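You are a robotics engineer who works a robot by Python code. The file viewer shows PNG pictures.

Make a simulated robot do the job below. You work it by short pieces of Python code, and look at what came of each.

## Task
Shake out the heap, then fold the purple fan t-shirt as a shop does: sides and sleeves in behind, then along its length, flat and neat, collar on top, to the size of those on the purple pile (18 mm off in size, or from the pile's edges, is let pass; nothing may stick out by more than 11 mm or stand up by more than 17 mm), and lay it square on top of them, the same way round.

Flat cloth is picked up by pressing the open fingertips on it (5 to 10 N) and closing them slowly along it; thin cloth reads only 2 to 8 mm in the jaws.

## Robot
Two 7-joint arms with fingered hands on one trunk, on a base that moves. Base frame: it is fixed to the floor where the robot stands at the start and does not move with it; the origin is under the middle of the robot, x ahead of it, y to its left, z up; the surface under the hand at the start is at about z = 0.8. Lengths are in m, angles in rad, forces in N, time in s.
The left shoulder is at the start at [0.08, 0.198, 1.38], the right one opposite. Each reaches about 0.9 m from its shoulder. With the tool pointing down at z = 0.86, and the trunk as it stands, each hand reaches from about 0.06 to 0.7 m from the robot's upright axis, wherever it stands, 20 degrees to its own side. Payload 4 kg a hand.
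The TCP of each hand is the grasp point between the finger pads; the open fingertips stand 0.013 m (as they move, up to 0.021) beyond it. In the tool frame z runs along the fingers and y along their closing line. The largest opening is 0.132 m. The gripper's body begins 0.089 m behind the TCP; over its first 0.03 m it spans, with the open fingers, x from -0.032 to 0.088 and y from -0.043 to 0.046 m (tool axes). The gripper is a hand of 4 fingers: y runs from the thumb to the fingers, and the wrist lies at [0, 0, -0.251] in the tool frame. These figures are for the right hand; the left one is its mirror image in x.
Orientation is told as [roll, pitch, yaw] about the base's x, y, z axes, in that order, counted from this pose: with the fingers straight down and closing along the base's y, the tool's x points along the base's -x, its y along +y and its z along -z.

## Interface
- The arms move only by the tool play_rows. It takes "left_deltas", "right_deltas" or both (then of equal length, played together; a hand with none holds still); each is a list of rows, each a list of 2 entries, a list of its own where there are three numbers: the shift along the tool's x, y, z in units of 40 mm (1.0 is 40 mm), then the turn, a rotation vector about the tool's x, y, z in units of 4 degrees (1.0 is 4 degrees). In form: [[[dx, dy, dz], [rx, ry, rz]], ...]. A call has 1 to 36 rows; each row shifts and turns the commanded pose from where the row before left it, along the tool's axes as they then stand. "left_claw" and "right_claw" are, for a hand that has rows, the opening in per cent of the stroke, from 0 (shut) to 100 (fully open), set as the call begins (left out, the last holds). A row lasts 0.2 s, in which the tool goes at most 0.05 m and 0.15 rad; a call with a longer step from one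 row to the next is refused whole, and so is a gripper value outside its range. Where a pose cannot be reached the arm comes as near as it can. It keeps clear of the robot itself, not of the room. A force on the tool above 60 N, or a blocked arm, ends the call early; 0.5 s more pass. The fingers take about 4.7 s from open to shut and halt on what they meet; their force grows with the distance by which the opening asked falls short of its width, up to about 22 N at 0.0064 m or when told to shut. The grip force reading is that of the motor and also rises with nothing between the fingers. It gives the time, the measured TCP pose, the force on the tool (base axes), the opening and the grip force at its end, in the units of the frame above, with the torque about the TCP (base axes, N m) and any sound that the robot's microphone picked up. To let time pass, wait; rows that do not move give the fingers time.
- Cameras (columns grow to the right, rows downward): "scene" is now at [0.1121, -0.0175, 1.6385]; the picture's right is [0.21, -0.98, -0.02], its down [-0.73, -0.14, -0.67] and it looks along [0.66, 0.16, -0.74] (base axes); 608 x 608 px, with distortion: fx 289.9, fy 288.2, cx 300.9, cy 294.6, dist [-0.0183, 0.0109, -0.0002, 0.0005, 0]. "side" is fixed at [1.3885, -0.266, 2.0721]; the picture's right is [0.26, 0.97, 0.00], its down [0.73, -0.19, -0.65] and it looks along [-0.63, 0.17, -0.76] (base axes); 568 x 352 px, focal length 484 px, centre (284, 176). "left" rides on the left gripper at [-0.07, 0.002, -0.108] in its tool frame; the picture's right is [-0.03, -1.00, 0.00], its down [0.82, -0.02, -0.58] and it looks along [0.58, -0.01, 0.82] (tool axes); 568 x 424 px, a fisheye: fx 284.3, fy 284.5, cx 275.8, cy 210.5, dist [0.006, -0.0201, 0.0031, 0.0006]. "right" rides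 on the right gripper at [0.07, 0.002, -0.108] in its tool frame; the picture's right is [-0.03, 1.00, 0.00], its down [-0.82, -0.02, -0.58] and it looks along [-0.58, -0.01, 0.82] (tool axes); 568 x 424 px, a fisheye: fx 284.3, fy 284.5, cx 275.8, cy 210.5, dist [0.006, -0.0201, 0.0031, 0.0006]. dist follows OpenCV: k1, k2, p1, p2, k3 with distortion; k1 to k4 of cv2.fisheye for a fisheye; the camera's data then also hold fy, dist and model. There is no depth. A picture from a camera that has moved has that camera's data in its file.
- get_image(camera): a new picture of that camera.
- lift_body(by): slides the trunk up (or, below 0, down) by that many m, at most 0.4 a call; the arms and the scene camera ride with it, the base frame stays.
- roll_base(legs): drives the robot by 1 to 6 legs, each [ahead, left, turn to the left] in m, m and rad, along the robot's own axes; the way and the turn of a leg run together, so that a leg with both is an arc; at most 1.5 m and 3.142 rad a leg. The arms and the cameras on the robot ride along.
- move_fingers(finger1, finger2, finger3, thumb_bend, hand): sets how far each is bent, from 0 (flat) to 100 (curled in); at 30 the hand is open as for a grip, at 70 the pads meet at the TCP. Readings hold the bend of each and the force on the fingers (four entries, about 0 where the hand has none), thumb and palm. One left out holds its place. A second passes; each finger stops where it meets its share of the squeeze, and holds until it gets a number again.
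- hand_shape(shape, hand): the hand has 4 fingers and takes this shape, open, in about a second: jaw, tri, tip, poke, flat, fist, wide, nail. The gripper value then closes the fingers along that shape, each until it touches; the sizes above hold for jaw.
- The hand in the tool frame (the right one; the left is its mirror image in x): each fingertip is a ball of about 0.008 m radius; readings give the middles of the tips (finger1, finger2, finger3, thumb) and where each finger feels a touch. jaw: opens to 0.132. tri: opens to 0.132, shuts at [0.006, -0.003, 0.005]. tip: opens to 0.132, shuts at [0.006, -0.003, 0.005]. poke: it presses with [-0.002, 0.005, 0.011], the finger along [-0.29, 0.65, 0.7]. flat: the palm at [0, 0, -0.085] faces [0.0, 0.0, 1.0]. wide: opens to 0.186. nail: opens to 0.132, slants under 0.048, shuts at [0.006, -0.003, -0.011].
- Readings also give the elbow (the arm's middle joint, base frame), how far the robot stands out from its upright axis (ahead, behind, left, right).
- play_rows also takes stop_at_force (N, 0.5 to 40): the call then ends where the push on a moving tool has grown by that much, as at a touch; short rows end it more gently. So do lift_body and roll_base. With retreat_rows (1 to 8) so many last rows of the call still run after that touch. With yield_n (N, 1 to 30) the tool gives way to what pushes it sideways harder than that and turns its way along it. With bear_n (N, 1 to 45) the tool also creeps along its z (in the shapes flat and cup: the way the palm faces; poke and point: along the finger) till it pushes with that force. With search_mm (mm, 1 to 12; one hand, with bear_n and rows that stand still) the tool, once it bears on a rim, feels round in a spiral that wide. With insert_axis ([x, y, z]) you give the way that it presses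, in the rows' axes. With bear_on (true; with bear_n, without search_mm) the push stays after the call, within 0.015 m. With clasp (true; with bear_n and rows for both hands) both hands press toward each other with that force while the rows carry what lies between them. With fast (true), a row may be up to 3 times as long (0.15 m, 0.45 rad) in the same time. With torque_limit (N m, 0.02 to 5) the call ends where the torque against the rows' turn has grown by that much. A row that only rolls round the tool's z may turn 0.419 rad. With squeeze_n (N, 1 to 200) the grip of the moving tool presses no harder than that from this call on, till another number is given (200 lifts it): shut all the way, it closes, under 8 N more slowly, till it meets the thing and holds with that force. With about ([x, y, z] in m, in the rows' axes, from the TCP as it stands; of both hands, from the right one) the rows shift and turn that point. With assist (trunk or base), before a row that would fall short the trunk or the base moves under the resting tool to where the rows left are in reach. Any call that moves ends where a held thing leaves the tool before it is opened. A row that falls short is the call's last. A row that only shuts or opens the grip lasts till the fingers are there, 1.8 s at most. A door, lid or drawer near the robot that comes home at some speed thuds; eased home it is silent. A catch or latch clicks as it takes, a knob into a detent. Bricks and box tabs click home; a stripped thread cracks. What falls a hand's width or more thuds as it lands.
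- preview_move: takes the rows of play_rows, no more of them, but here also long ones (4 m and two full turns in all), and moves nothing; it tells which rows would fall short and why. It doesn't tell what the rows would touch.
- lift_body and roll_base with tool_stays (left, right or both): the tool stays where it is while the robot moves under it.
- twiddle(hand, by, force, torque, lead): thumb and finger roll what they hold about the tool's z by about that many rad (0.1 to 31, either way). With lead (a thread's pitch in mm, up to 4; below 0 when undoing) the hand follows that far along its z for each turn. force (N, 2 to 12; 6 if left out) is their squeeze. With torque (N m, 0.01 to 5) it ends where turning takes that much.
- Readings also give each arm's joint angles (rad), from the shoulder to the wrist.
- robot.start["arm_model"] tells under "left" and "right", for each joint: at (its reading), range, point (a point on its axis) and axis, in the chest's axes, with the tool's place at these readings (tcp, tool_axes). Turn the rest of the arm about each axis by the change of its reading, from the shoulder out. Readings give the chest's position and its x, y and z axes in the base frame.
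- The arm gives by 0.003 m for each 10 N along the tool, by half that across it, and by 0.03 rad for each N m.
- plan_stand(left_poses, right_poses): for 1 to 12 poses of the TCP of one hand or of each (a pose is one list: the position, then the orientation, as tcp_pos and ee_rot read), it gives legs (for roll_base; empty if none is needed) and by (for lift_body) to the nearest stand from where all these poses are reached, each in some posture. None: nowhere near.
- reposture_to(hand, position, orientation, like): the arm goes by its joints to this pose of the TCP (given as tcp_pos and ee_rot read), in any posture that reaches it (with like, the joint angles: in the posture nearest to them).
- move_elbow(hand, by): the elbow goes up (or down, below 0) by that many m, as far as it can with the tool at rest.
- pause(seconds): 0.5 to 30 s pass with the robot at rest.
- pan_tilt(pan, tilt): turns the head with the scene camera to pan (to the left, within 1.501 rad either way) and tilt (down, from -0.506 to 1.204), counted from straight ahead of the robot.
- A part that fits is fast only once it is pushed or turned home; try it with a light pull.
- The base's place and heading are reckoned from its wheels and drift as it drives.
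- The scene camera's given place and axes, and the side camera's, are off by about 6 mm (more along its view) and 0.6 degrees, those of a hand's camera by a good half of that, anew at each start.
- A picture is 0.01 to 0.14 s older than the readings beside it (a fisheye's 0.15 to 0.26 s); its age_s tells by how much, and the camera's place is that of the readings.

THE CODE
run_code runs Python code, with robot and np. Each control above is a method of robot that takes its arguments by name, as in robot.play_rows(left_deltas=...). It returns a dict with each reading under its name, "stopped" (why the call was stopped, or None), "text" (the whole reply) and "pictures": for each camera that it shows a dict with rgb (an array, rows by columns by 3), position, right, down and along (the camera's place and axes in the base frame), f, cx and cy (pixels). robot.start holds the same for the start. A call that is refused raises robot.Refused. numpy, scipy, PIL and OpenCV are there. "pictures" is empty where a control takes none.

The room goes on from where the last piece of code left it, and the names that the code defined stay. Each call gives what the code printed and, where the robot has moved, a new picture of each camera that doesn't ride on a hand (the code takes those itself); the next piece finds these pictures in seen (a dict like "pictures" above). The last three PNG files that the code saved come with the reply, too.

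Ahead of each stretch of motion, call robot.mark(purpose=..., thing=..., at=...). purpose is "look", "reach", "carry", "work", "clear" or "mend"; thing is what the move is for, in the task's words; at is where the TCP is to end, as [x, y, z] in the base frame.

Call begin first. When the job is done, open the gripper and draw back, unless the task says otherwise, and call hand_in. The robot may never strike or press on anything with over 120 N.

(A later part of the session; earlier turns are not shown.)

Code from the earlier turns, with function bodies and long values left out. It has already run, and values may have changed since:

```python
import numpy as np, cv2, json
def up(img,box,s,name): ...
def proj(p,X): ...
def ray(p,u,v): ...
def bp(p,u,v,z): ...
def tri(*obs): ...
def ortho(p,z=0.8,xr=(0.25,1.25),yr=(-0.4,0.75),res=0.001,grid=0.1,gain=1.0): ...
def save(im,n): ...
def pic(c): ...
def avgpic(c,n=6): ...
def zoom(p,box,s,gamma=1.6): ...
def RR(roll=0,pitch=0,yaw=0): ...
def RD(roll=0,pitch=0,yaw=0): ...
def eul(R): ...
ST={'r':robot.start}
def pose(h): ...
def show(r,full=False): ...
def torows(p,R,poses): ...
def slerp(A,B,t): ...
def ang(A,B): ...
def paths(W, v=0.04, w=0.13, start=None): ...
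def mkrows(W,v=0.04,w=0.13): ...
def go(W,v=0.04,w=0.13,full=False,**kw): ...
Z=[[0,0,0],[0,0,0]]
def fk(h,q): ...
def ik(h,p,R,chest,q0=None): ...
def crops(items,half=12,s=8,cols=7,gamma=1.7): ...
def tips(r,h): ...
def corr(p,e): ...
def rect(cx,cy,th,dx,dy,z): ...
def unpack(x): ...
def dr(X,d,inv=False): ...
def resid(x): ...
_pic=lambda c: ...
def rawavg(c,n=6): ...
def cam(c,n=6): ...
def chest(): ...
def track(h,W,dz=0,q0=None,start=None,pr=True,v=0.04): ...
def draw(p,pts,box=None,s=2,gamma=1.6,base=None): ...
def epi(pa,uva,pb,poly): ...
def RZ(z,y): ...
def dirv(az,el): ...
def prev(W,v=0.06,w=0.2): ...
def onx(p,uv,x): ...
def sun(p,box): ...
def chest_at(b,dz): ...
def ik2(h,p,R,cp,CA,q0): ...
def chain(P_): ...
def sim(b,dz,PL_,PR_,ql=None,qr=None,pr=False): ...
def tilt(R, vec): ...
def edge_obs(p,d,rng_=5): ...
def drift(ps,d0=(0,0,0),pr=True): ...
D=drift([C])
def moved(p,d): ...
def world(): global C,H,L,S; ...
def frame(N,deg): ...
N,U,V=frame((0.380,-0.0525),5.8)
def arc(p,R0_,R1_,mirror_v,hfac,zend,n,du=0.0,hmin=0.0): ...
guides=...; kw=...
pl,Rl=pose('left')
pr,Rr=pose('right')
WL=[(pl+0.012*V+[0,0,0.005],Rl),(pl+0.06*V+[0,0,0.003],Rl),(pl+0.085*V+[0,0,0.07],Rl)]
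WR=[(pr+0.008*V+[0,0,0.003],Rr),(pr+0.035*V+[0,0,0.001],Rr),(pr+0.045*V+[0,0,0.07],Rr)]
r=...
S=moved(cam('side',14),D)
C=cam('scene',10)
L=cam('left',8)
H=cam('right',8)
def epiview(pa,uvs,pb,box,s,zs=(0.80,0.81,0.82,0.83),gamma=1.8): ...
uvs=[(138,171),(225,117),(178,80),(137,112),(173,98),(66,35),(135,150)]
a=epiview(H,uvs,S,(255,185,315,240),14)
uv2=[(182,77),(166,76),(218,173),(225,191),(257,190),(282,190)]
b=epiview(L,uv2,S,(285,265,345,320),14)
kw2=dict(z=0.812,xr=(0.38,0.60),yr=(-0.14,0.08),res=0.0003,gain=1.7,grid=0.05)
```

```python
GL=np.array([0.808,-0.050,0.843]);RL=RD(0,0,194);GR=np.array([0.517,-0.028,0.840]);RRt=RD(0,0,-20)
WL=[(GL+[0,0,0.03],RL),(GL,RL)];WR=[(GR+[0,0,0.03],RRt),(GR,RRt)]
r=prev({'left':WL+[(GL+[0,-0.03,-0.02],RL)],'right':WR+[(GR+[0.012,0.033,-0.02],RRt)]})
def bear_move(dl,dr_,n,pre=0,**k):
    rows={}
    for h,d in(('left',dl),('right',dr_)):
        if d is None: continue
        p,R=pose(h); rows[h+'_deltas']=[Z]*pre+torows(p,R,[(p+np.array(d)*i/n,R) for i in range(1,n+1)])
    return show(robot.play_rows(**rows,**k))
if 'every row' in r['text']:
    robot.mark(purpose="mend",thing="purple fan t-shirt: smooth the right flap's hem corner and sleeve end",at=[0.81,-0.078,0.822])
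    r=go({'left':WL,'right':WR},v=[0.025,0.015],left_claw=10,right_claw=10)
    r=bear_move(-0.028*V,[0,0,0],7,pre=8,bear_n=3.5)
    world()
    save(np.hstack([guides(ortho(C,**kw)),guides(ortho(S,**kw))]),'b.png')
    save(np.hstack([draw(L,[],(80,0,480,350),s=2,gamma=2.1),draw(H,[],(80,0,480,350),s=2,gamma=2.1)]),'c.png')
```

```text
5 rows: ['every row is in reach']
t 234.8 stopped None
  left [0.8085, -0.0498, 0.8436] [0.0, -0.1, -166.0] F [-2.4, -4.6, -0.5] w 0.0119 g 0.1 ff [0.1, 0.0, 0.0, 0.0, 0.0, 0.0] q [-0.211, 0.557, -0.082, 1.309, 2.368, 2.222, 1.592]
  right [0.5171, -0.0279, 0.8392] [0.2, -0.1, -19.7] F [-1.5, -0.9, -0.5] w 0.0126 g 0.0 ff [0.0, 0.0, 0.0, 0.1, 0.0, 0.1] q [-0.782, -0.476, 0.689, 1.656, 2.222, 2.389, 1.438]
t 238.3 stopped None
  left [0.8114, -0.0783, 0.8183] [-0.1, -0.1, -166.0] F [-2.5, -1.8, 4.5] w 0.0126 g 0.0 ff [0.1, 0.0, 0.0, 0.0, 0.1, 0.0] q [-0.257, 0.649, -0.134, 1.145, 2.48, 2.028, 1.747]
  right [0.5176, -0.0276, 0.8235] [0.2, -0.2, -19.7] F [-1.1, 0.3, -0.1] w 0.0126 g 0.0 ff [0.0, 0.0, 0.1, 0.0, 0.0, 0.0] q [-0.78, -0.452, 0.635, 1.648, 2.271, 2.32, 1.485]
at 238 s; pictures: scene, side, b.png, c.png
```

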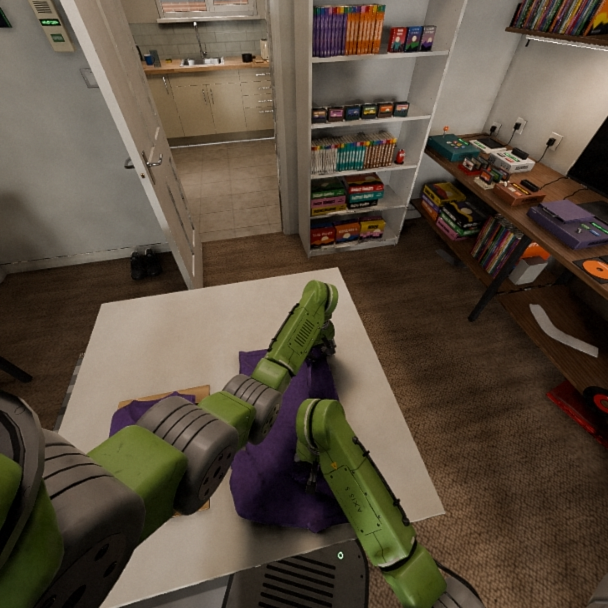

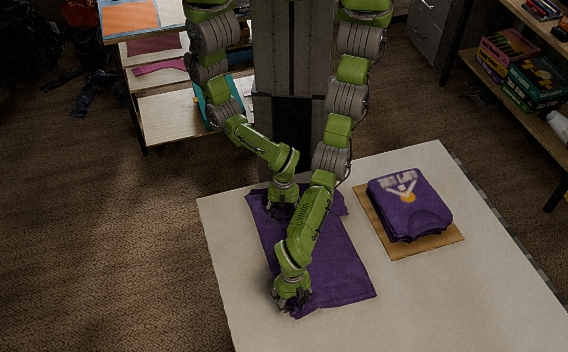

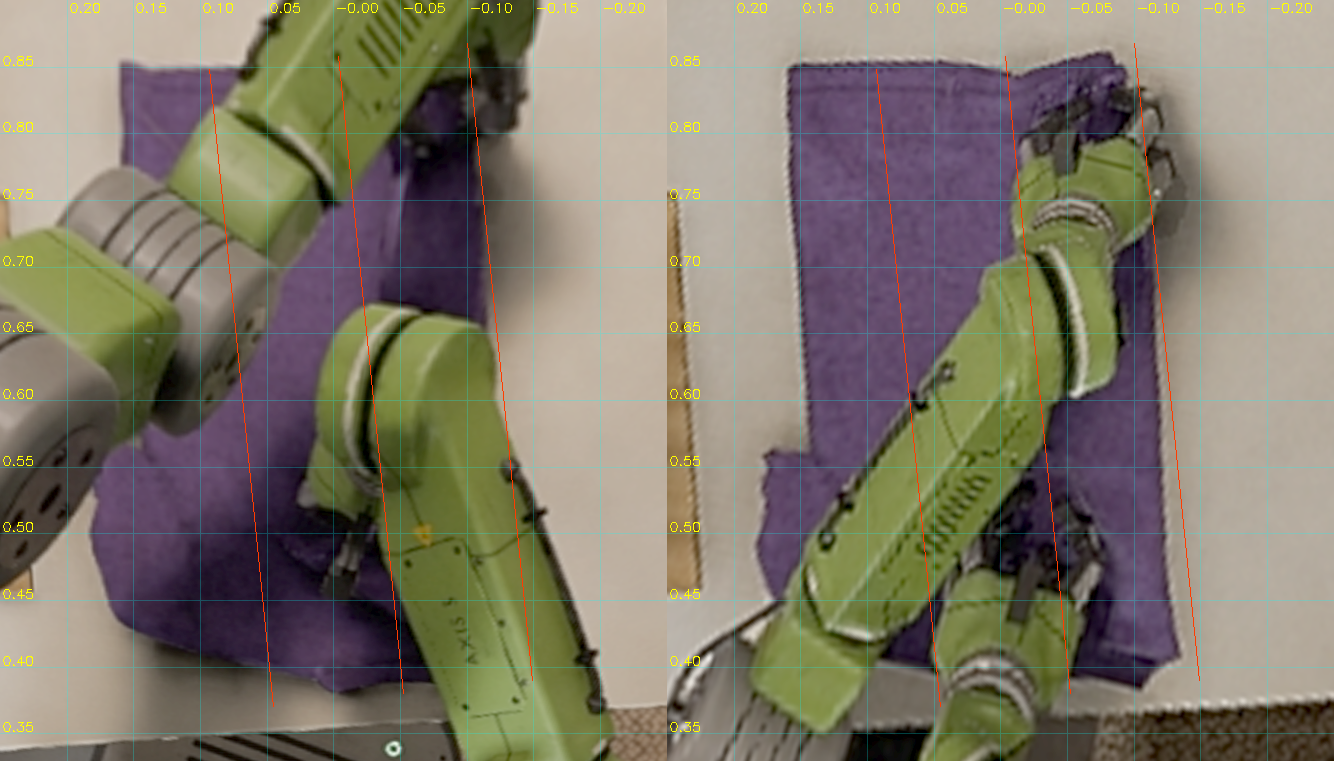

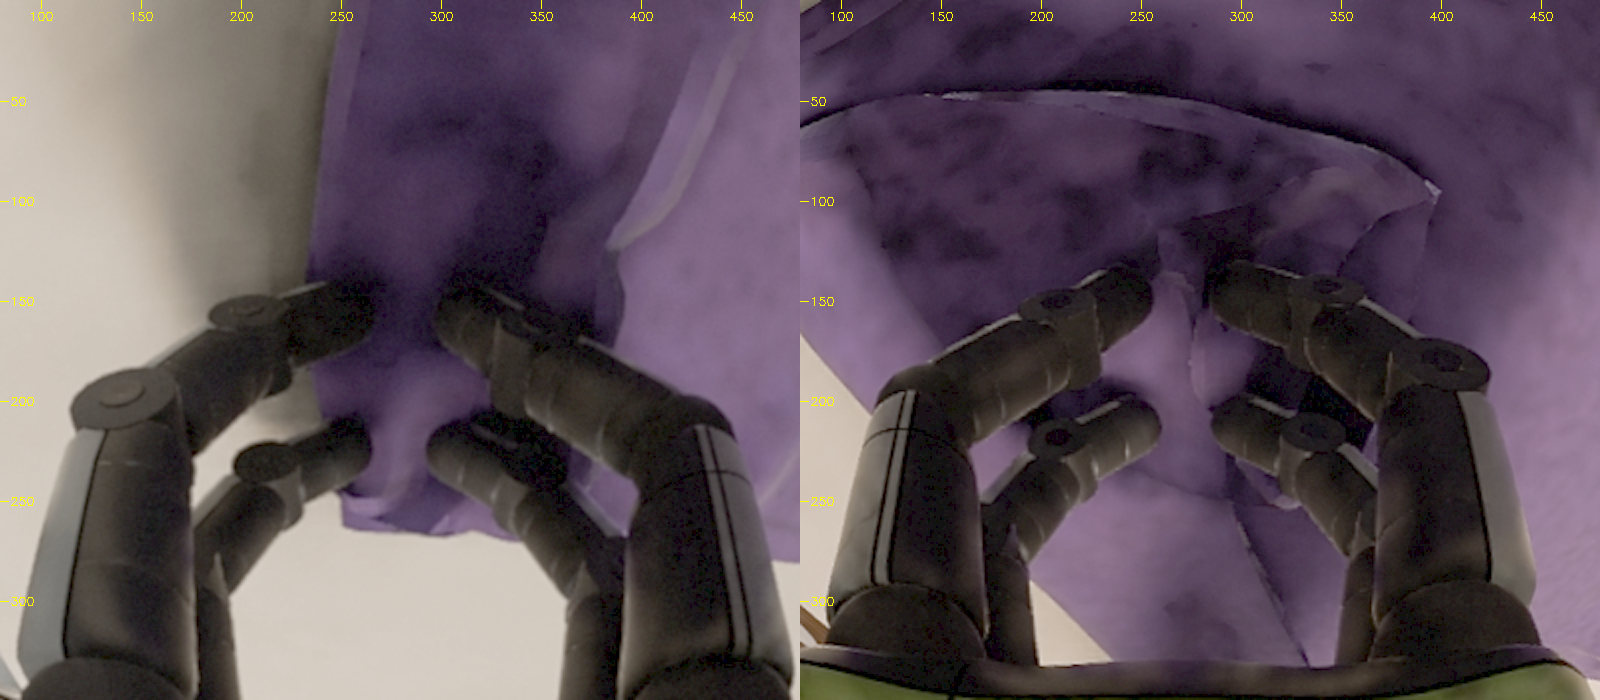

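```python
pr,Rr=pose('right')
r=bear_move(None,Rr[:,1]*0.032,11,bear_n=2.5,right_claw=58)
H=cam('right',3)
save(draw(H,[],(80,0,520,350),s=2.4,gamma=2.1),'c.png')
```

```text
t 241.0 stopped None
  left [0.8116, -0.0784, 0.8182] [0.0, -0.1, -166.0] F [-2.5, -4.0, 2.7] w 0.0049 g 0.7 ff [0.1, 0.1, 0.0, 0.0, 0.0, 0.0] q [-0.255, 0.648, -0.134, 1.147, 2.484, 2.026, 1.747]
  right [0.5281, 0.0019, 0.8177] [0.0, -0.2, -19.7] F [0.8, -0.5, 4.2] w 0.0761 g 0.0 ff [0.0, 0.1, 0.0, 0.0, 0.0, 0.0] q [-0.853, -0.361, 0.6, 1.578, 2.279, 2.302, 1.571]
at 241 s; pictures: scene, side, c.png
```

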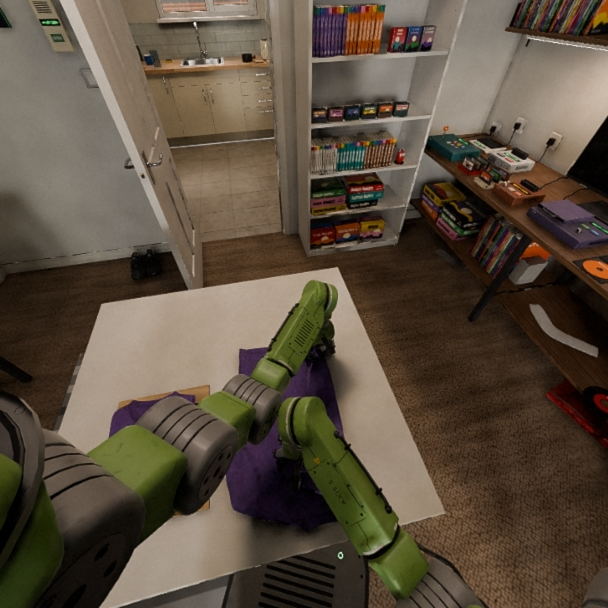

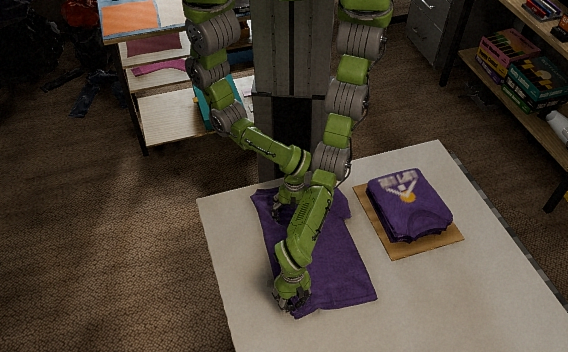

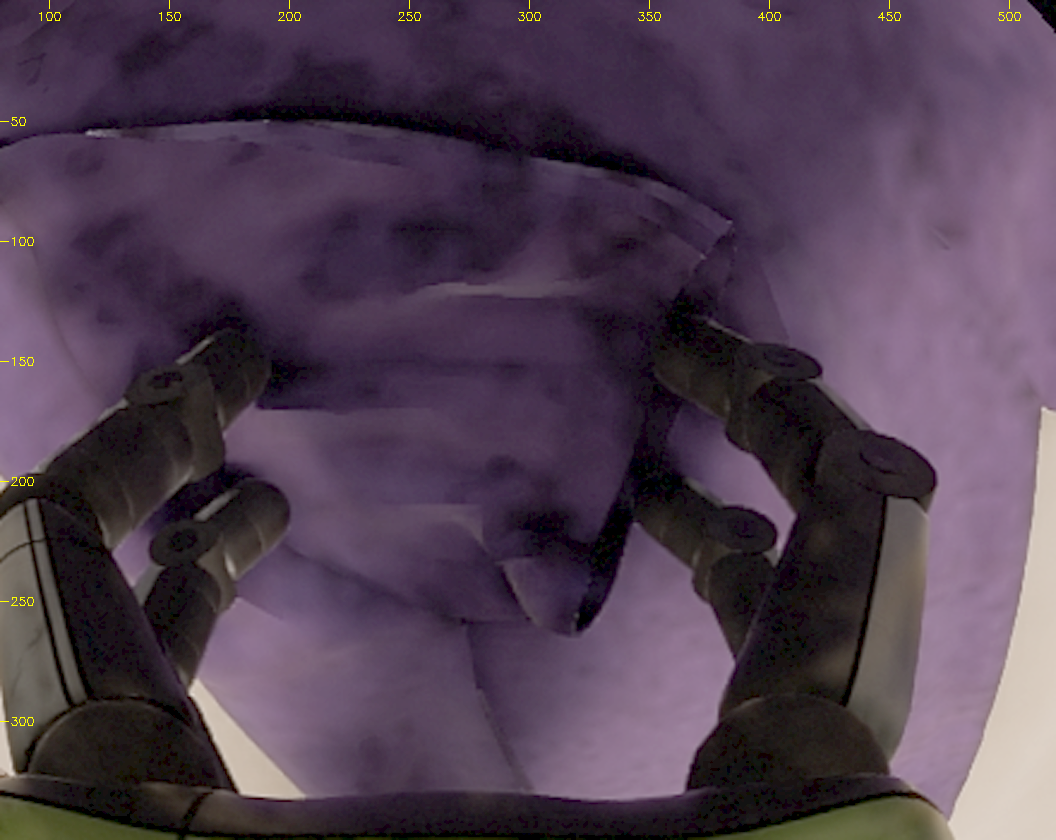

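```python
pl,Rl=pose('left');pr,Rr=pose('right')
robot.mark(purpose="reach",thing="purple fan t-shirt: left sleeve and left hem corner",at=[0.49,0.19,0.92])
r=go({'left':[(pl+[0,0,0.012],Rl)],'right':[(pr+[0,0,0.012],Rr)]},v=0.006,left_claw=16)
WL=[(pl+[0,0,0.045],Rl),([0.80,-0.02,0.92],RD(0,0,184))];WR=[(pr+[0,0,0.045],Rr),([0.50,0.0,0.92],RD(0,0,4))]
r=go({'left':WL,'right':WR},v=[0.02,0.035],left_claw=26,right_claw=30)
r=show(robot.roll_base(legs=[[-0.0616,0.169,0]])); print(r['robot x, y, heading'])
world(); D=drift([C,L,H],D); world()
kw=dict(z=0.808,xr=(0.33,0.90),yr=(-0.25,0.25),res=0.00075,gain=1.6,grid=0.05)
save(np.hstack([guides(ortho(C,**kw)),guides(ortho(S,**kw))]),'b.png')
save(np.hstack([draw(L,[],s=1.4,gamma=1.8),draw(H,[],s=1.4,gamma=1.8)]),'c.png')
```

```text
t 242.1 stopped None
  left [0.8114, -0.0782, 0.8282] [0.0, -0.2, -166.0] F [-2.2, -4.0, -2.2] w 0.0205 g 0.0 ff [0.0, 0.1, 0.0, 0.1, 0.1, 0.1] q [-0.255, 0.637, -0.117, 1.175, 2.454, 2.08, 1.717]
  right [0.5277, 0.0021, 0.8288] [0.2, -0.2, -19.7] F [1.4, 0.1, -0.6] w 0.0767 g 0.1 ff [0.1, 0.1, 0.0, 0.1, 0.0, 0.0] q [-0.853, -0.379, 0.632, 1.592, 2.251, 2.349, 1.538]
t 243.9 stopped None
  left [0.7998, -0.02, 0.9203] [0.4, 0.3, -175.7] F [-1.5, -3.8, -2.2] w 0.0337 g 0.0 ff [0.0, 0.1, 0.1, 0.0, 0.1, 0.1] q [-0.166, 0.466, 0.052, 1.527, 1.974, 2.745, 0.983]
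  right [0.5009, 0.0001, 0.9199] [0.1, 0.2, 3.8] F [-1.2, -1.3, 0.0] w 0.0373 g 0.0 ff [0.0, 0.0, 0.0, 0.0, 0.0, 0.0] q [-0.894, -0.702, 1.192, 1.487, 2.028, 2.642, 0.942]
t 246.1 stopped None
  left [0.8003, 0.1604, 0.9212] [0.4, 0.2, -175.7] F [-3.6, -4.4, -1.3] w 0.0337 g 0.0 ff [0.0, 0.0, 0.1, 0.0, 0.0, 0.1] q [-0.204, 0.496, 0.031, 1.497, 1.981, 2.716, 1.038]
  right [0.5025, 0.1796, 0.9197] [-0.2, 0.3, 3.8] F [-1.5, -1.6, -1.8] w 0.0373 g 0.1 ff [0.0, 0.0, 0.1, 0.0, 0.0, 0.1] q [-0.84, -0.733, 1.171, 1.536, 2.063, 2.613, 0.916]
[0.2422, 0.2628, -0.349]
n 200 d [ 0.0025 -0.0007  0.0047] pile shift [0.0008 0.0021 0.    ] shirt shift [0.0025 0.0021 0.    ] med 0.43
at 246 s; pictures: scene, side, b.png, c.png
```

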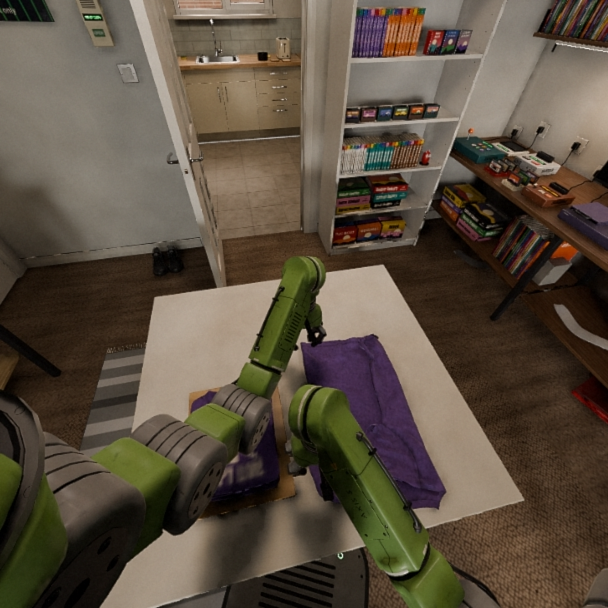

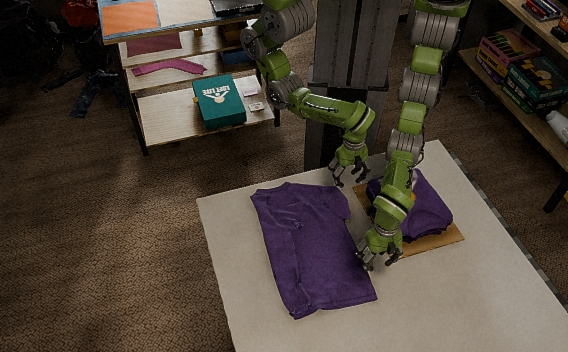

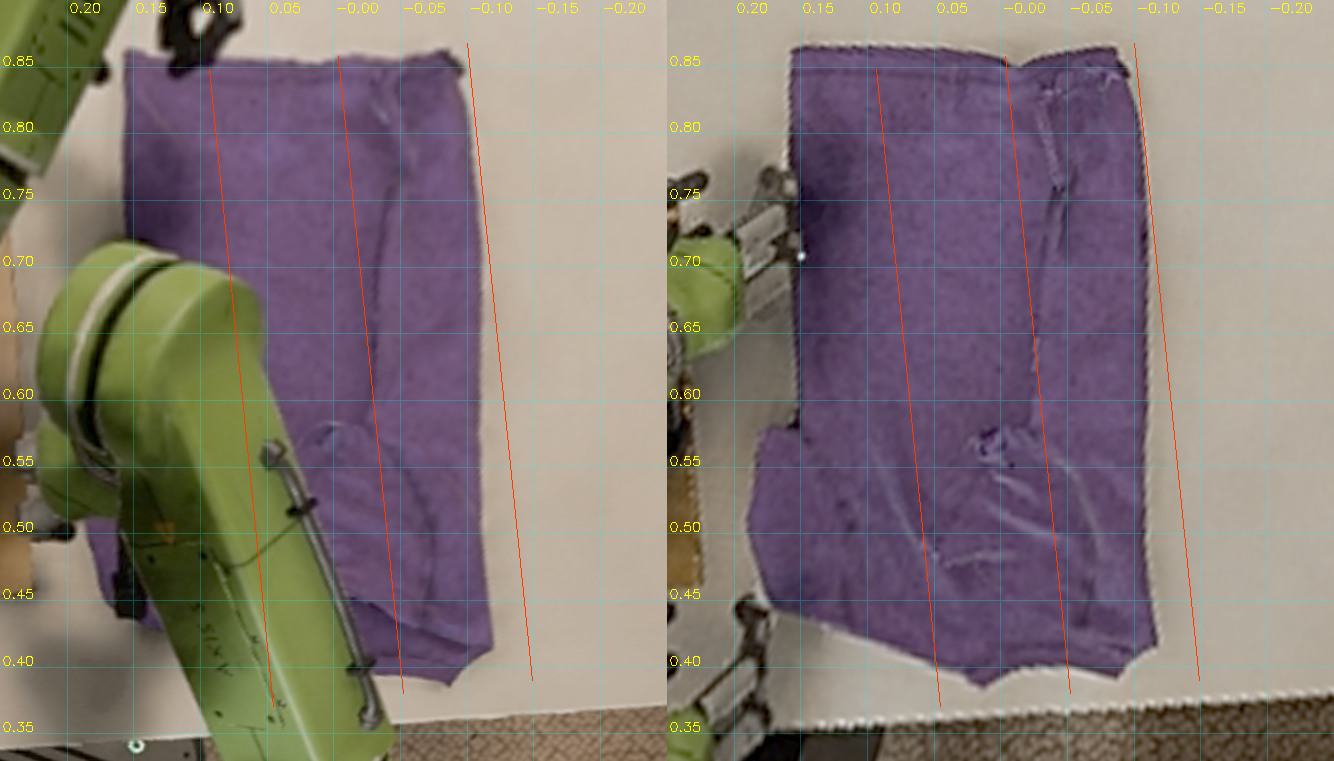

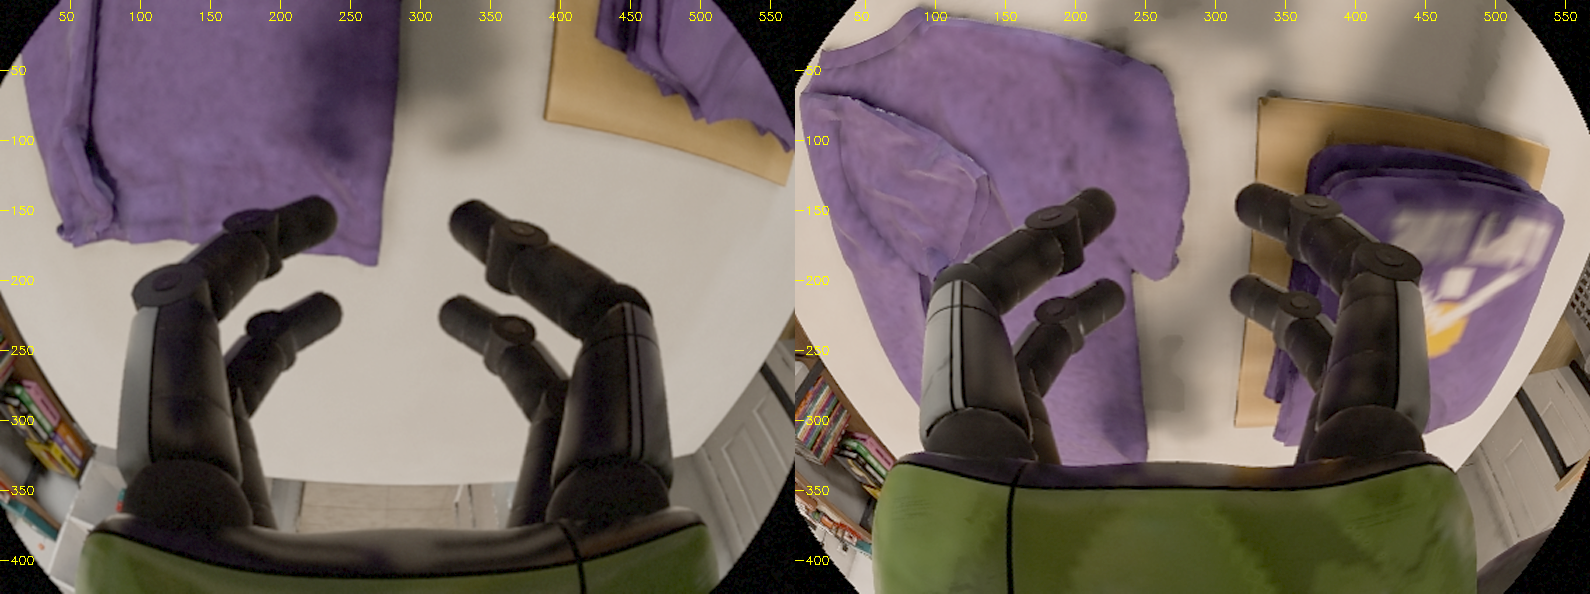

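```python
for uv in[(262,50),(274,90),(281,130),(276,180),(258,198),(240,193),(90,5),(20,38),(5,68)]: print(uv,bp(H,*uv,0.81))
for uv in[(284,20),(278,110),(269,188),(52,175),(18,50)]: print(uv,bp(L,*uv,0.806))
b=ST['r']['robot x, y, heading']; dz=ST['r']['chest position'][2]-1.385; print(b,dz)
for tl,tr in(((15,25),(0,30)),((22,30),(0,35)),((25,35),(10,35)),((10,20),(0,25))):
    A=[([0.828,0.153,0.816],RD(0,0,181)),([0.828,0.095,0.87],tilt(RD(0,0,181),np.array(tl)/2)),([0.828,0.035,0.826],tilt(RD(0,0,181),tl))]
    B=[([0.505,0.18,0.816],RD(0,0,4)),([0.505,0.085,0.89],tilt(RD(0,0,4),np.array(tr)/2)),([0.505,-0.012,0.83],tilt(RD(0,0,4),tr))]
    print(tl,tr); sim(b,dz,A,B,pr=True)
```

```text
(262, 50) [0.4449 0.1683 0.81  ]
(274, 90) [0.4773 0.1787 0.81  ]
(281, 130) [0.5115 0.1858 0.81  ]
(276, 180) [0.5601 0.1835 0.81  ]
(258, 198) [0.5804 0.1671 0.81  ]
(240, 193) [0.5754 0.1499 0.81  ]
(90, 5) [0.3872 0.0193 0.81  ]
(20, 38) [ 0.3922 -0.0797  0.81  ]
(5, 68) [ 0.4177 -0.1134  0.81  ]
(284, 20) [0.7188 0.1566 0.806 ]
(278, 110) [0.7905 0.1593 0.806 ]
(269, 188) [0.8632 0.1583 0.806 ]
(52, 175) [ 0.8643 -0.0862  0.806 ]
(18, 50) [ 0.7182 -0.1075  0.806 ]
[0.2422, 0.2628, -0.349] -0.03859999999999997
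(15, 25) (0, 30)
   L [-0.2   0.63 -0.13  1.16  2.46  2.03  1.45] 0.0 R [-0.82 -0.61  0.85  1.5   2.39  2.16  1.22] 0.0 d 0.144
   L [-0.4   0.8  -0.13  1.01  2.15  2.14  1.56] 0.0 R [-0.23 -0.84  1.11  1.59  2.5   2.41  0.55] 0.0 d 0.201
   L [-0.56  1.11 -0.21  0.33  2.2   1.6   2.13] 0.027 R [ 0.29 -0.6   1.04  1.18  2.62  2.48 -0.01] 0.0 d 0.248
(22, 30) (0, 35)
   L [-0.2   0.63 -0.13  1.16  2.46  2.03  1.45] 0.0 R [-0.82 -0.61  0.85  1.5   2.39  2.16  1.22] 0.0 d 0.144
   L [-0.43  0.78 -0.13  1.02  2.09  2.12  1.6 ] 0.0 R [-0.19 -0.84  1.11  1.58  2.54  2.42  0.51] 0.0 d 0.194
   L [-0.61  1.09 -0.21  0.33  2.06  1.61  2.21] 0.031 R [ 0.33 -0.55  1.04  1.09  2.63  2.54 -0.1 ] 0.0 d 0.227
(25, 35) (10, 35)
   L [-0.2   0.63 -0.13  1.16  2.46  2.03  1.45] 0.0 R [-0.82 -0.61  0.85  1.5   2.39  2.16  1.22] 0.0 d 0.144
   L [-0.45  0.8  -0.14  0.98  2.05  2.11  1.63] 0.0 R [-0.18 -0.85  1.    1.72  2.62  2.3   0.57] 0.0 d 0.197
   L [-0.64  1.07 -0.21  0.33  1.97  1.64  2.23] 0.041 R [ 0.42 -0.6   0.9   1.31  2.8   2.42 -0.08] 0.0 d 0.235
(10, 20) (0, 25)
   L [-0.2   0.63 -0.13  1.16  2.46  2.03  1.45] 0.0 R [-0.82 -0.61  0.85  1.5   2.39  2.16  1.22] 0.0 d 0.144
   L [-0.37  0.8  -0.12  1.01  2.21  2.15  1.54] 0.0 R [-0.27 -0.85  1.12  1.6   2.46  2.4   0.58] 0.0 d 0.205
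   L [-0.52  1.13 -0.21  0.33  2.31  1.59  2.07] 0.022 R [ 0.24 -0.64  1.04  1.25  2.6   2.41  0.08] 0.0 d 0.261
at 246 s; pictures: none, as the robot has not moved
```

```python
for ddz in(0,-0.05,-0.09):
  for gx in(0.828,0.815):
    for tl in((10,10),(18,15),(20,22)):
        tr=(0,32)
        A=[([gx,0.153,0.816],RD(0,0,181)),([gx,0.095,0.87],tilt(RD(0,0,181),np.array(tl)/2)),([gx,0.035,0.826],tilt(RD(0,0,181),tl))]
        B=[([0.505,0.18,0.816],RD(0,0,4)),([0.505,0.085,0.88],tilt(RD(0,0,4),np.array(tr)/2)),([0.505,-0.012,0.83],tilt(RD(0,0,4),tr))]
        print(ddz,gx,tl,sim(b,dz+ddz,A,B))
```

```text
0 0.828 (10, 10) (np.float64(0.0006), np.float64(0.144))
0 0.828 (18, 15) (np.float64(0.0006), np.float64(0.144))
0 0.828 (20, 22) (np.float64(0.0145), np.float64(0.144))
0 0.815 (10, 10) (np.float64(0.0), np.float64(0.141))
0 0.815 (18, 15) (np.float64(0.0), np.float64(0.141))
0 0.815 (20, 22) (np.float64(0.01), np.float64(0.141))
-0.05 0.828 (10, 10) (np.float64(0.0), np.float64(0.144))
-0.05 0.828 (18, 15) (np.float64(0.0), np.float64(0.144))
-0.05 0.828 (20, 22) (np.float64(0.001), np.float64(0.144))
-0.05 0.815 (10, 10) (np.float64(0.0), np.float64(0.141))
-0.05 0.815 (18, 15) (np.float64(0.0), np.float64(0.141))
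-0.05 0.815 (20, 22) (np.float64(0.0001), np.float64(0.141))
-0.09 0.828 (10, 10) (np.float64(0.0), np.float64(0.144))
-0.09 0.828 (18, 15) (np.float64(0.0), np.float64(0.144))
-0.09 0.828 (20, 22) (np.float64(0.0), np.float64(0.144))
-0.09 0.815 (10, 10) (np.float64(0.0), np.float64(0.142))
-0.09 0.815 (18, 15) (np.float64(0.0), np.float64(0.142))
-0.09 0.815 (20, 22) (np.float64(0.0), np.float64(0.142))
at 246 s; pictures: none, as the robot has not moved
```

```python
robot.mark(purpose="reach",thing="purple fan t-shirt: left sleeve and left hem corner",at=[0.503,0.176,0.815])
r=show(robot.lift_body(by=-0.055))
GL=np.array([0.828,0.1535,0.826]);RL=RD(0,0,180);GR=np.array([0.503,0.175,0.832]);RRt=RD(0,0,8)
WL=[(GL+[0,0,0.018],RL),(GL,RL)];WR=[(GR+[0,0,0.018],RRt),(GR,RRt)]
r=prev({'left':WL+[([0.828,0.095,0.87],tilt(RD(0,0,181),[10,11])),([0.828,0.035,0.826],tilt(RD(0,0,181),[20,22]))],'right':WR+[([0.505,0.085,0.88],tilt(RD(0,0,4),[0,16])),([0.505,-0.012,0.83],tilt(RD(0,0,4),[0,32]))]})
if 'every row' in r['text']:
    r=go({'left':WL,'right':WR},v=[0.02,0.012],left_claw=26,right_claw=28)
    r=show(robot.play_rows(left_deltas=[Z]*8,right_deltas=[Z]*8,bear_n=6))
    save(np.hstack([draw(cam('left',2),[],(80,0,480,350),s=2,gamma=1.9),draw(cam('right',2),[],(80,0,480,350),s=2,gamma=1.9)]),'c.png')
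```

```text
t 247.3 stopped None
  left [0.7997, 0.1601, 0.8672] [0.4, 0.2, -175.8] F [-2.1, -3.1, -0.6] w 0.0337 g 0.1 ff [0.1, 0.0, 0.0, 0.1, 0.0, 0.0] q [-0.204, 0.497, 0.03, 1.503, 1.976, 2.723, 1.031]
  right [0.5019, 0.1791, 0.8652] [-0.2, 0.3, 3.8] F [-0.9, -0.1, 1.0] w 0.0373 g 0.1 ff [0.0, 0.0, 0.0, 0.1, 0.0, 0.1] q [-0.838, -0.737, 1.175, 1.536, 2.065, 2.613, 0.916]
6 rows: ["right hand would fall short: row 6 (row 6: the arm would meet the robot's body; short by 0.043 m and 0.105 rad; another posture of the arm reaches the last pose; with assist the robot looks for a place from which the rows are in r"]
at 247 s; pictures: scene, side
```

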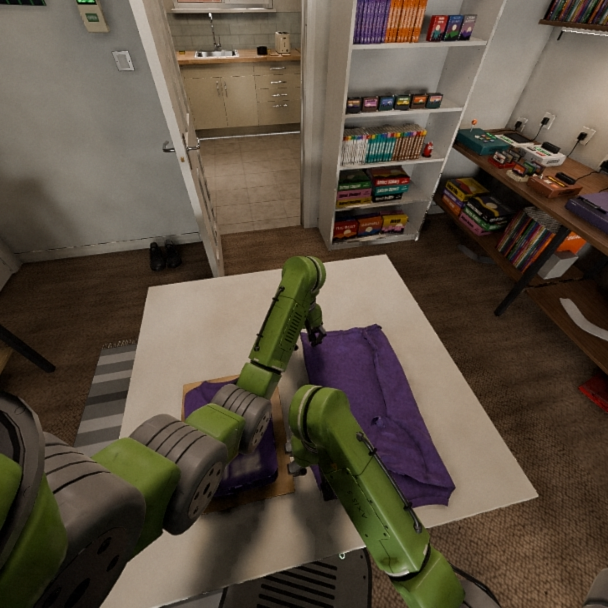

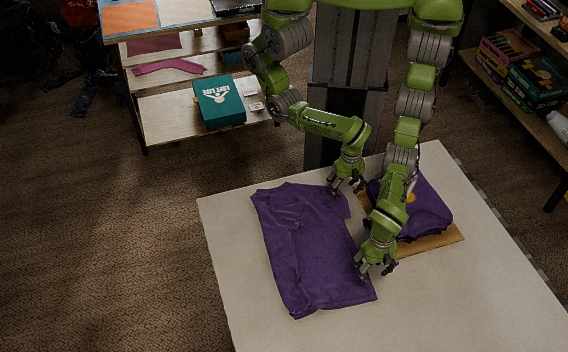

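```python
for tr in((0,25),(0,18),(-10,28),(-15,30),(-8,20)):
    print(tr); r=prev({'left':WL+[([0.828,0.095,0.87],tilt(RD(0,0,181),[10,11])),([0.828,0.035,0.826],tilt(RD(0,0,181),[20,22])),([0.828,0.02,0.87],tilt(RD(0,0,181),[20,22]))],
      'right':WR+[([0.505,0.085,0.88],tilt(RD(0,0,4),np.array(tr)/3)),([0.505,-0.012,0.83],tilt(RD(0,0,4),tr)),([0.505,-0.03,0.87],tilt(RD(0,0,4),tr))]},v=0.03,w=0.13)
```

```text
(0, 25)
13 rows: ["right hand would fall short: row 11, 12, 13 (row 11: the arm would meet the robot's body; short by 0.024 m and 0.07 rad; the last pose is in reach with the trunk moved by 0.05 m; with assist the robot looks for a place from which "]
(0, 18)
13 rows: ["right hand would fall short: row 12, 13 (row 12: the arm would meet the robot's body; short by 0.01 m and 0.0 rad; the last pose is in reach with the trunk moved by 0.05 m; with assist the robot looks for a place from which the ro"]
(-10, 28)
13 rows: ["right hand would fall short: row 13 (row 13: the arm would meet the robot's body; short by 0.015 m and 0.0 rad; the last pose is in reach with the trunk moved by 0.05 m; with assist the robot looks for a place from which the rows "]
(-15, 30)
13 rows: ['right hand would fall short: row 13 (row 13: joint 3, 6 at its end (1 is at the shoulder); short by 0.019 m and 0.0 rad; the last pose is in reach with the trunk moved by 0.05 m; with assist the robot looks for a place from which ']
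(-8, 20)
13 rows: ["right hand would fall short: row 12, 13 (row 12: the arm would meet the robot's body; short by 0.011 m and 0.0 rad; the last pose is in reach with the trunk moved by 0.05 m; with assist the robot looks for a place from which the r"]
at 247 s; pictures: scene, side
```

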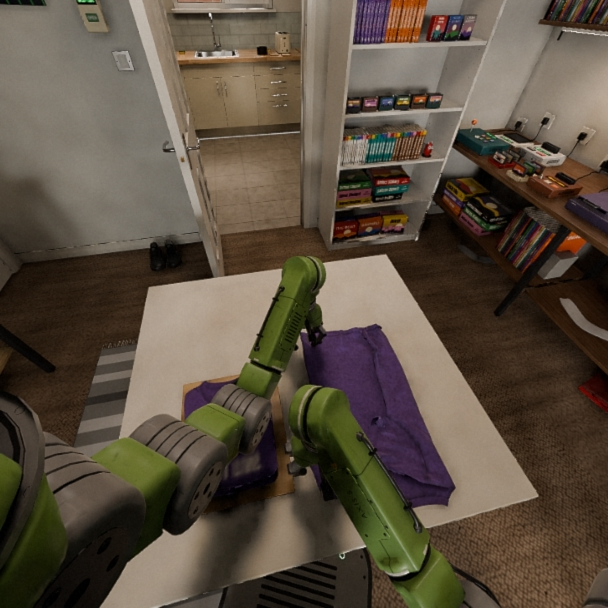

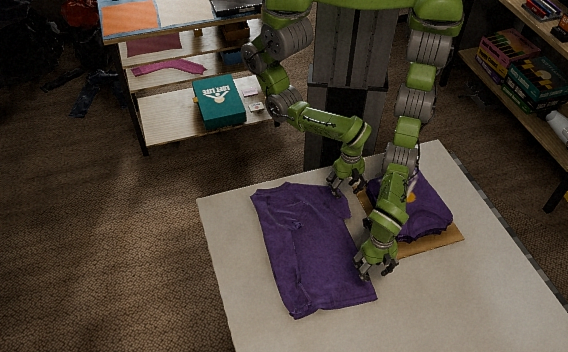

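```python
import inspect
print(pose('left'), pose('right'))
```

```text
(array([0.7997, 0.1601, 0.8672]), array([[ 0.9973,  0.0735,  0.0035],
       [ 0.0735, -0.9973, -0.0068],
       [ 0.003 ,  0.007 , -1.    ]])) (array([0.5019, 0.1791, 0.8652]), array([[-0.9978, -0.066 , -0.0047],
       [-0.066 ,  0.9978, -0.0043],
       [ 0.005 , -0.004 , -1.    ]]))
at 247 s; pictures: none, as the robot has not moved
```

```python
world()
kw=dict(z=0.808,xr=(0.33,0.90),yr=(-0.25,0.25),res=0.00075,gain=1.6,grid=0.05)
save(np.hstack([ortho(C,**kw),ortho(S,**kw)]),'a.png')
pts=[np.array(GL),np.array(GR)]
save(np.hstack([draw(L,[[GL[0],GL[1],0.805]],s=1.5),draw(H,[[GR[0],GR[1],0.805]],s=1.5)]),'b.png')
save(zoom(C,(100,150,500,550),2.5),'c.png')
print(WL,WR)
print(ST['r']['text'])
```

```text
[(array([0.828 , 0.1535, 0.844 ]), array([[ 1., -0.,  0.],
       [-0., -1.,  0.],
       [ 0.,  0., -1.]])), (array([0.828 , 0.1535, 0.826 ]), array([[ 1., -0.,  0.],
       [-0., -1.,  0.],
       [ 0.,  0., -1.]]))] [(array([0.503, 0.175, 0.85 ]), array([[-0.9903, -0.1392,  0.    ],
       [-0.1392,  0.9903,  0.    ],
       [ 0.    ,  0.    , -1.    ]])), (array([0.503, 0.175, 0.832]), array([[-0.9903, -0.1392,  0.    ],
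       [-0.1392,  0.9903,  0.    ],
       [ 0.    ,  0.    , -1.    ]]))]
t: 247.3
left_tcp_pos: [0.7997, 0.1601, 0.8672]
left_ee_rot: [0.007, 0.003, -3.068]
left_ft_force: [-2.1, -3.1, -0.6]
left_wrist_torque: [0.59, -0.65, 0.12]
left_gripper_width: 0.0337
left_gripper_force: 0.1
left_shape: jaw
left_bend: [60.0, 60.0, 60.0, 60.0]
left_finger forces: [0.1, 0.0, 0.0, 0.1, 0.0, 0.0]
left_fingertips: [[-0.0181, 0.0248, 0.0055], [0.0181, 0.025, 0.0051], [0.0181, -0.0252, 0.005], [-0.0181, -0.026, 0.0053]]
left_joint angles: [-0.204, 0.497, 0.03, 1.503, 1.976, 2.723, 1.031]
left_elbow: [0.551, 0.315, 1.011]
right_tcp_pos: [0.5019, 0.1791, 0.8652]
right_ee_rot: [-0.004, 0.005, 0.066]
right_ft_force: [-0.9, -0.1, 1.0]
right_wrist_torque: [-0.01, -0.28, 0.18]
right_gripper_width: 0.0373
right_gripper_force: 0.1
right_shape: jaw
right_bend: [58.0, 58.0, 58.0, 59.0]
right_finger forces: [0.0, 0.0, 0.0, 0.1, 0.0, 0.1]
right_fingertips: [[0.0176, 0.0277, 0.0059], [-0.0183, 0.0285, 0.005], [-0.0179, -0.0283, 0.0054], [0.0175, -0.0265, 0.0055]]
right_joint angles: [-0.838, -0.737, 1.175, 1.536, 2.065, 2.613, 0.916]
right_elbow: [0.241, 0.043, 1.024]
trunk travel left (down, up): [-0.695, 0.145]
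robot x, y, heading: [0.2423, 0.2626, -0.349]
stands out: [0.62, 0.28, 0.28, 0.37]
chest position: [0.2433, 0.2592, 1.2914]
chest axes: [[0.939, -0.344, -0.0017], [0.344, 0.939, 0.0], [0.0016, -0.0006, 1.0]]
head pan, tilt: [0.213, 0.836]
at 247 s; pictures: a.png, b.png, c.png
```

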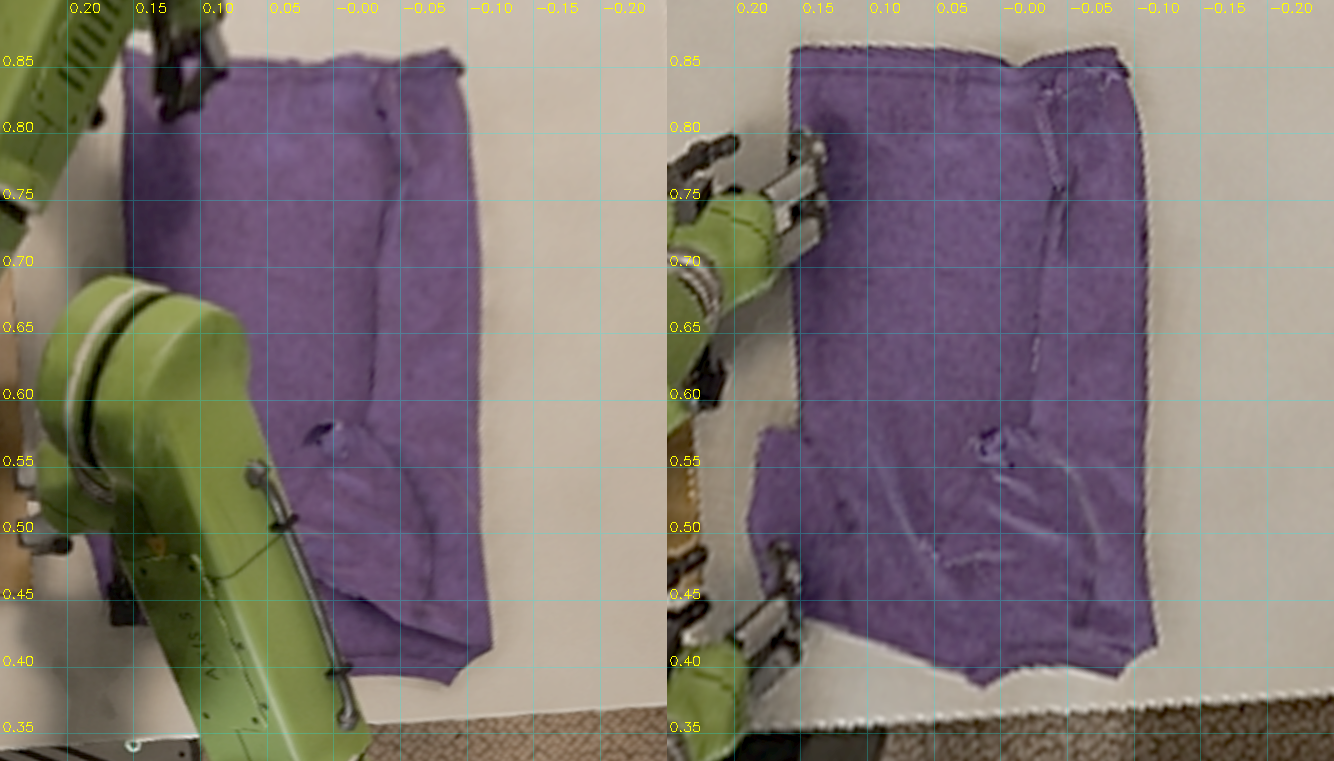

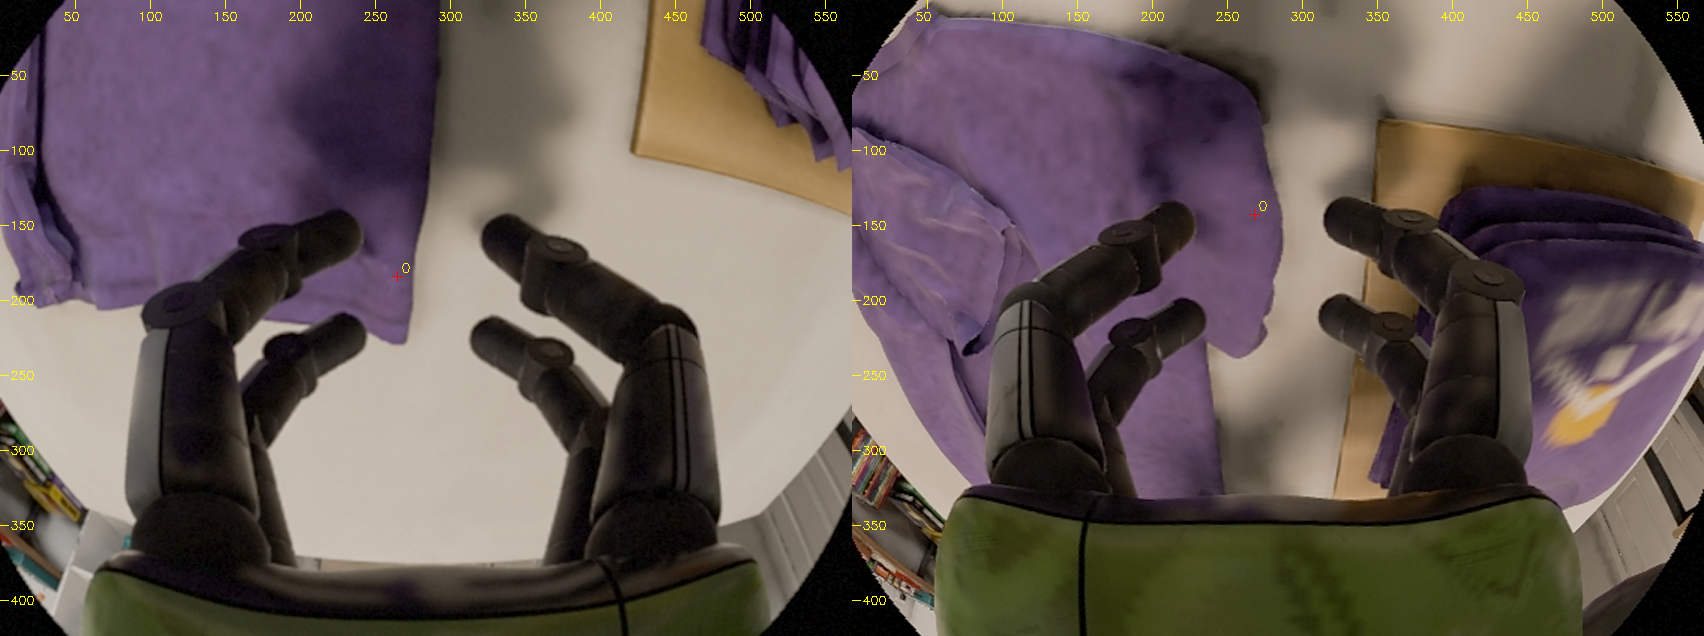

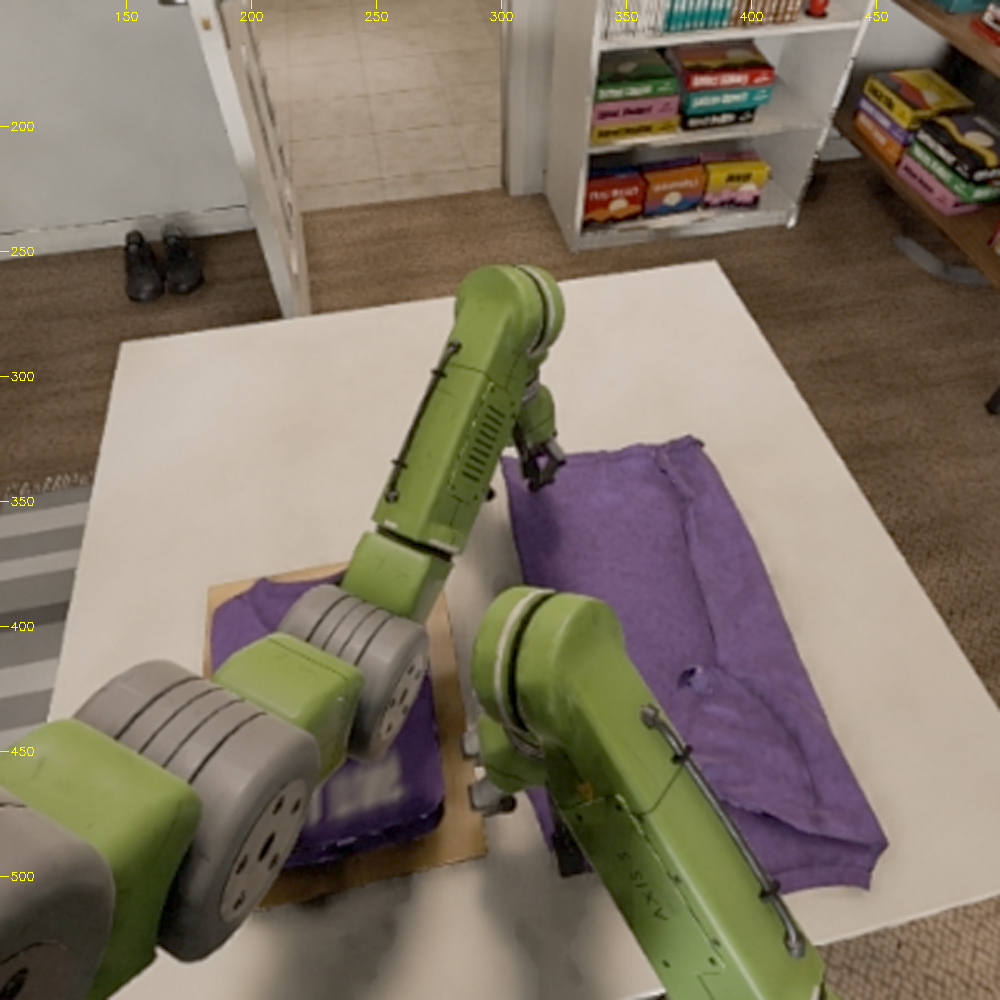

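```python
robot.mark(purpose='reach',thing='purple fan t-shirt, left side and sleeve',at=list(GR))
r=go({'left':WL,'right':WR},v=[0.02,0.012],left_claw=26,right_claw=28)
r=show(robot.play_rows(left_deltas=[Z]*8,right_deltas=[Z]*8,bear_n=6))
L=cam('left',3);H=cam('right',3)
save(np.hstack([zoom(L,(0,0,568,424),1.5),zoom(H,(0,0,568,424),1.5)]),'b.png')
```

```text
t 249.2 stopped None
  left [0.8279, 0.1519, 0.8237] [0.1, 0.1, -180.0] F [-2.3, -4.4, -0.3] w 0.0337 g 0.0 ff [0.1, 0.0, 0.0, 0.0, 0.0, 0.0] q [-0.19, 0.618, -0.099, 1.333, 2.271, 2.344, 1.241]
  right [0.503, 0.174, 0.8322] [0.2, -0.3, 7.9] F [-2.9, -0.3, 0.3] w 0.0355 g 0.0 ff [0.0, 0.0, 0.0, 0.1, 0.1, 0.0] q [-0.819, -0.686, 1.019, 1.585, 2.187, 2.461, 0.944]
t 251.3 stopped None
  left [0.8286, 0.1507, 0.8161] [0.6, 0.2, 180.0] F [-4.8, -3.9, 7.8] w 0.0328 g 0.1 ff [0.0, 0.0, 0.1, 0.0, 0.0, 0.0] q [-0.187, 0.621, -0.112, 1.314, 2.318, 2.286, 1.278]
  right [0.5017, 0.1741, 0.8173] [0.1, -0.3, 7.9] F [-2.1, -1.4, 1.9] w 0.0374 g 0.0 ff [0.0, 0.0, 0.0, 0.0, 0.0, 0.0] q [-0.819, -0.66, 0.955, 1.59, 2.229, 2.402, 0.988]
at 251 s; pictures: scene, side, b.png
```

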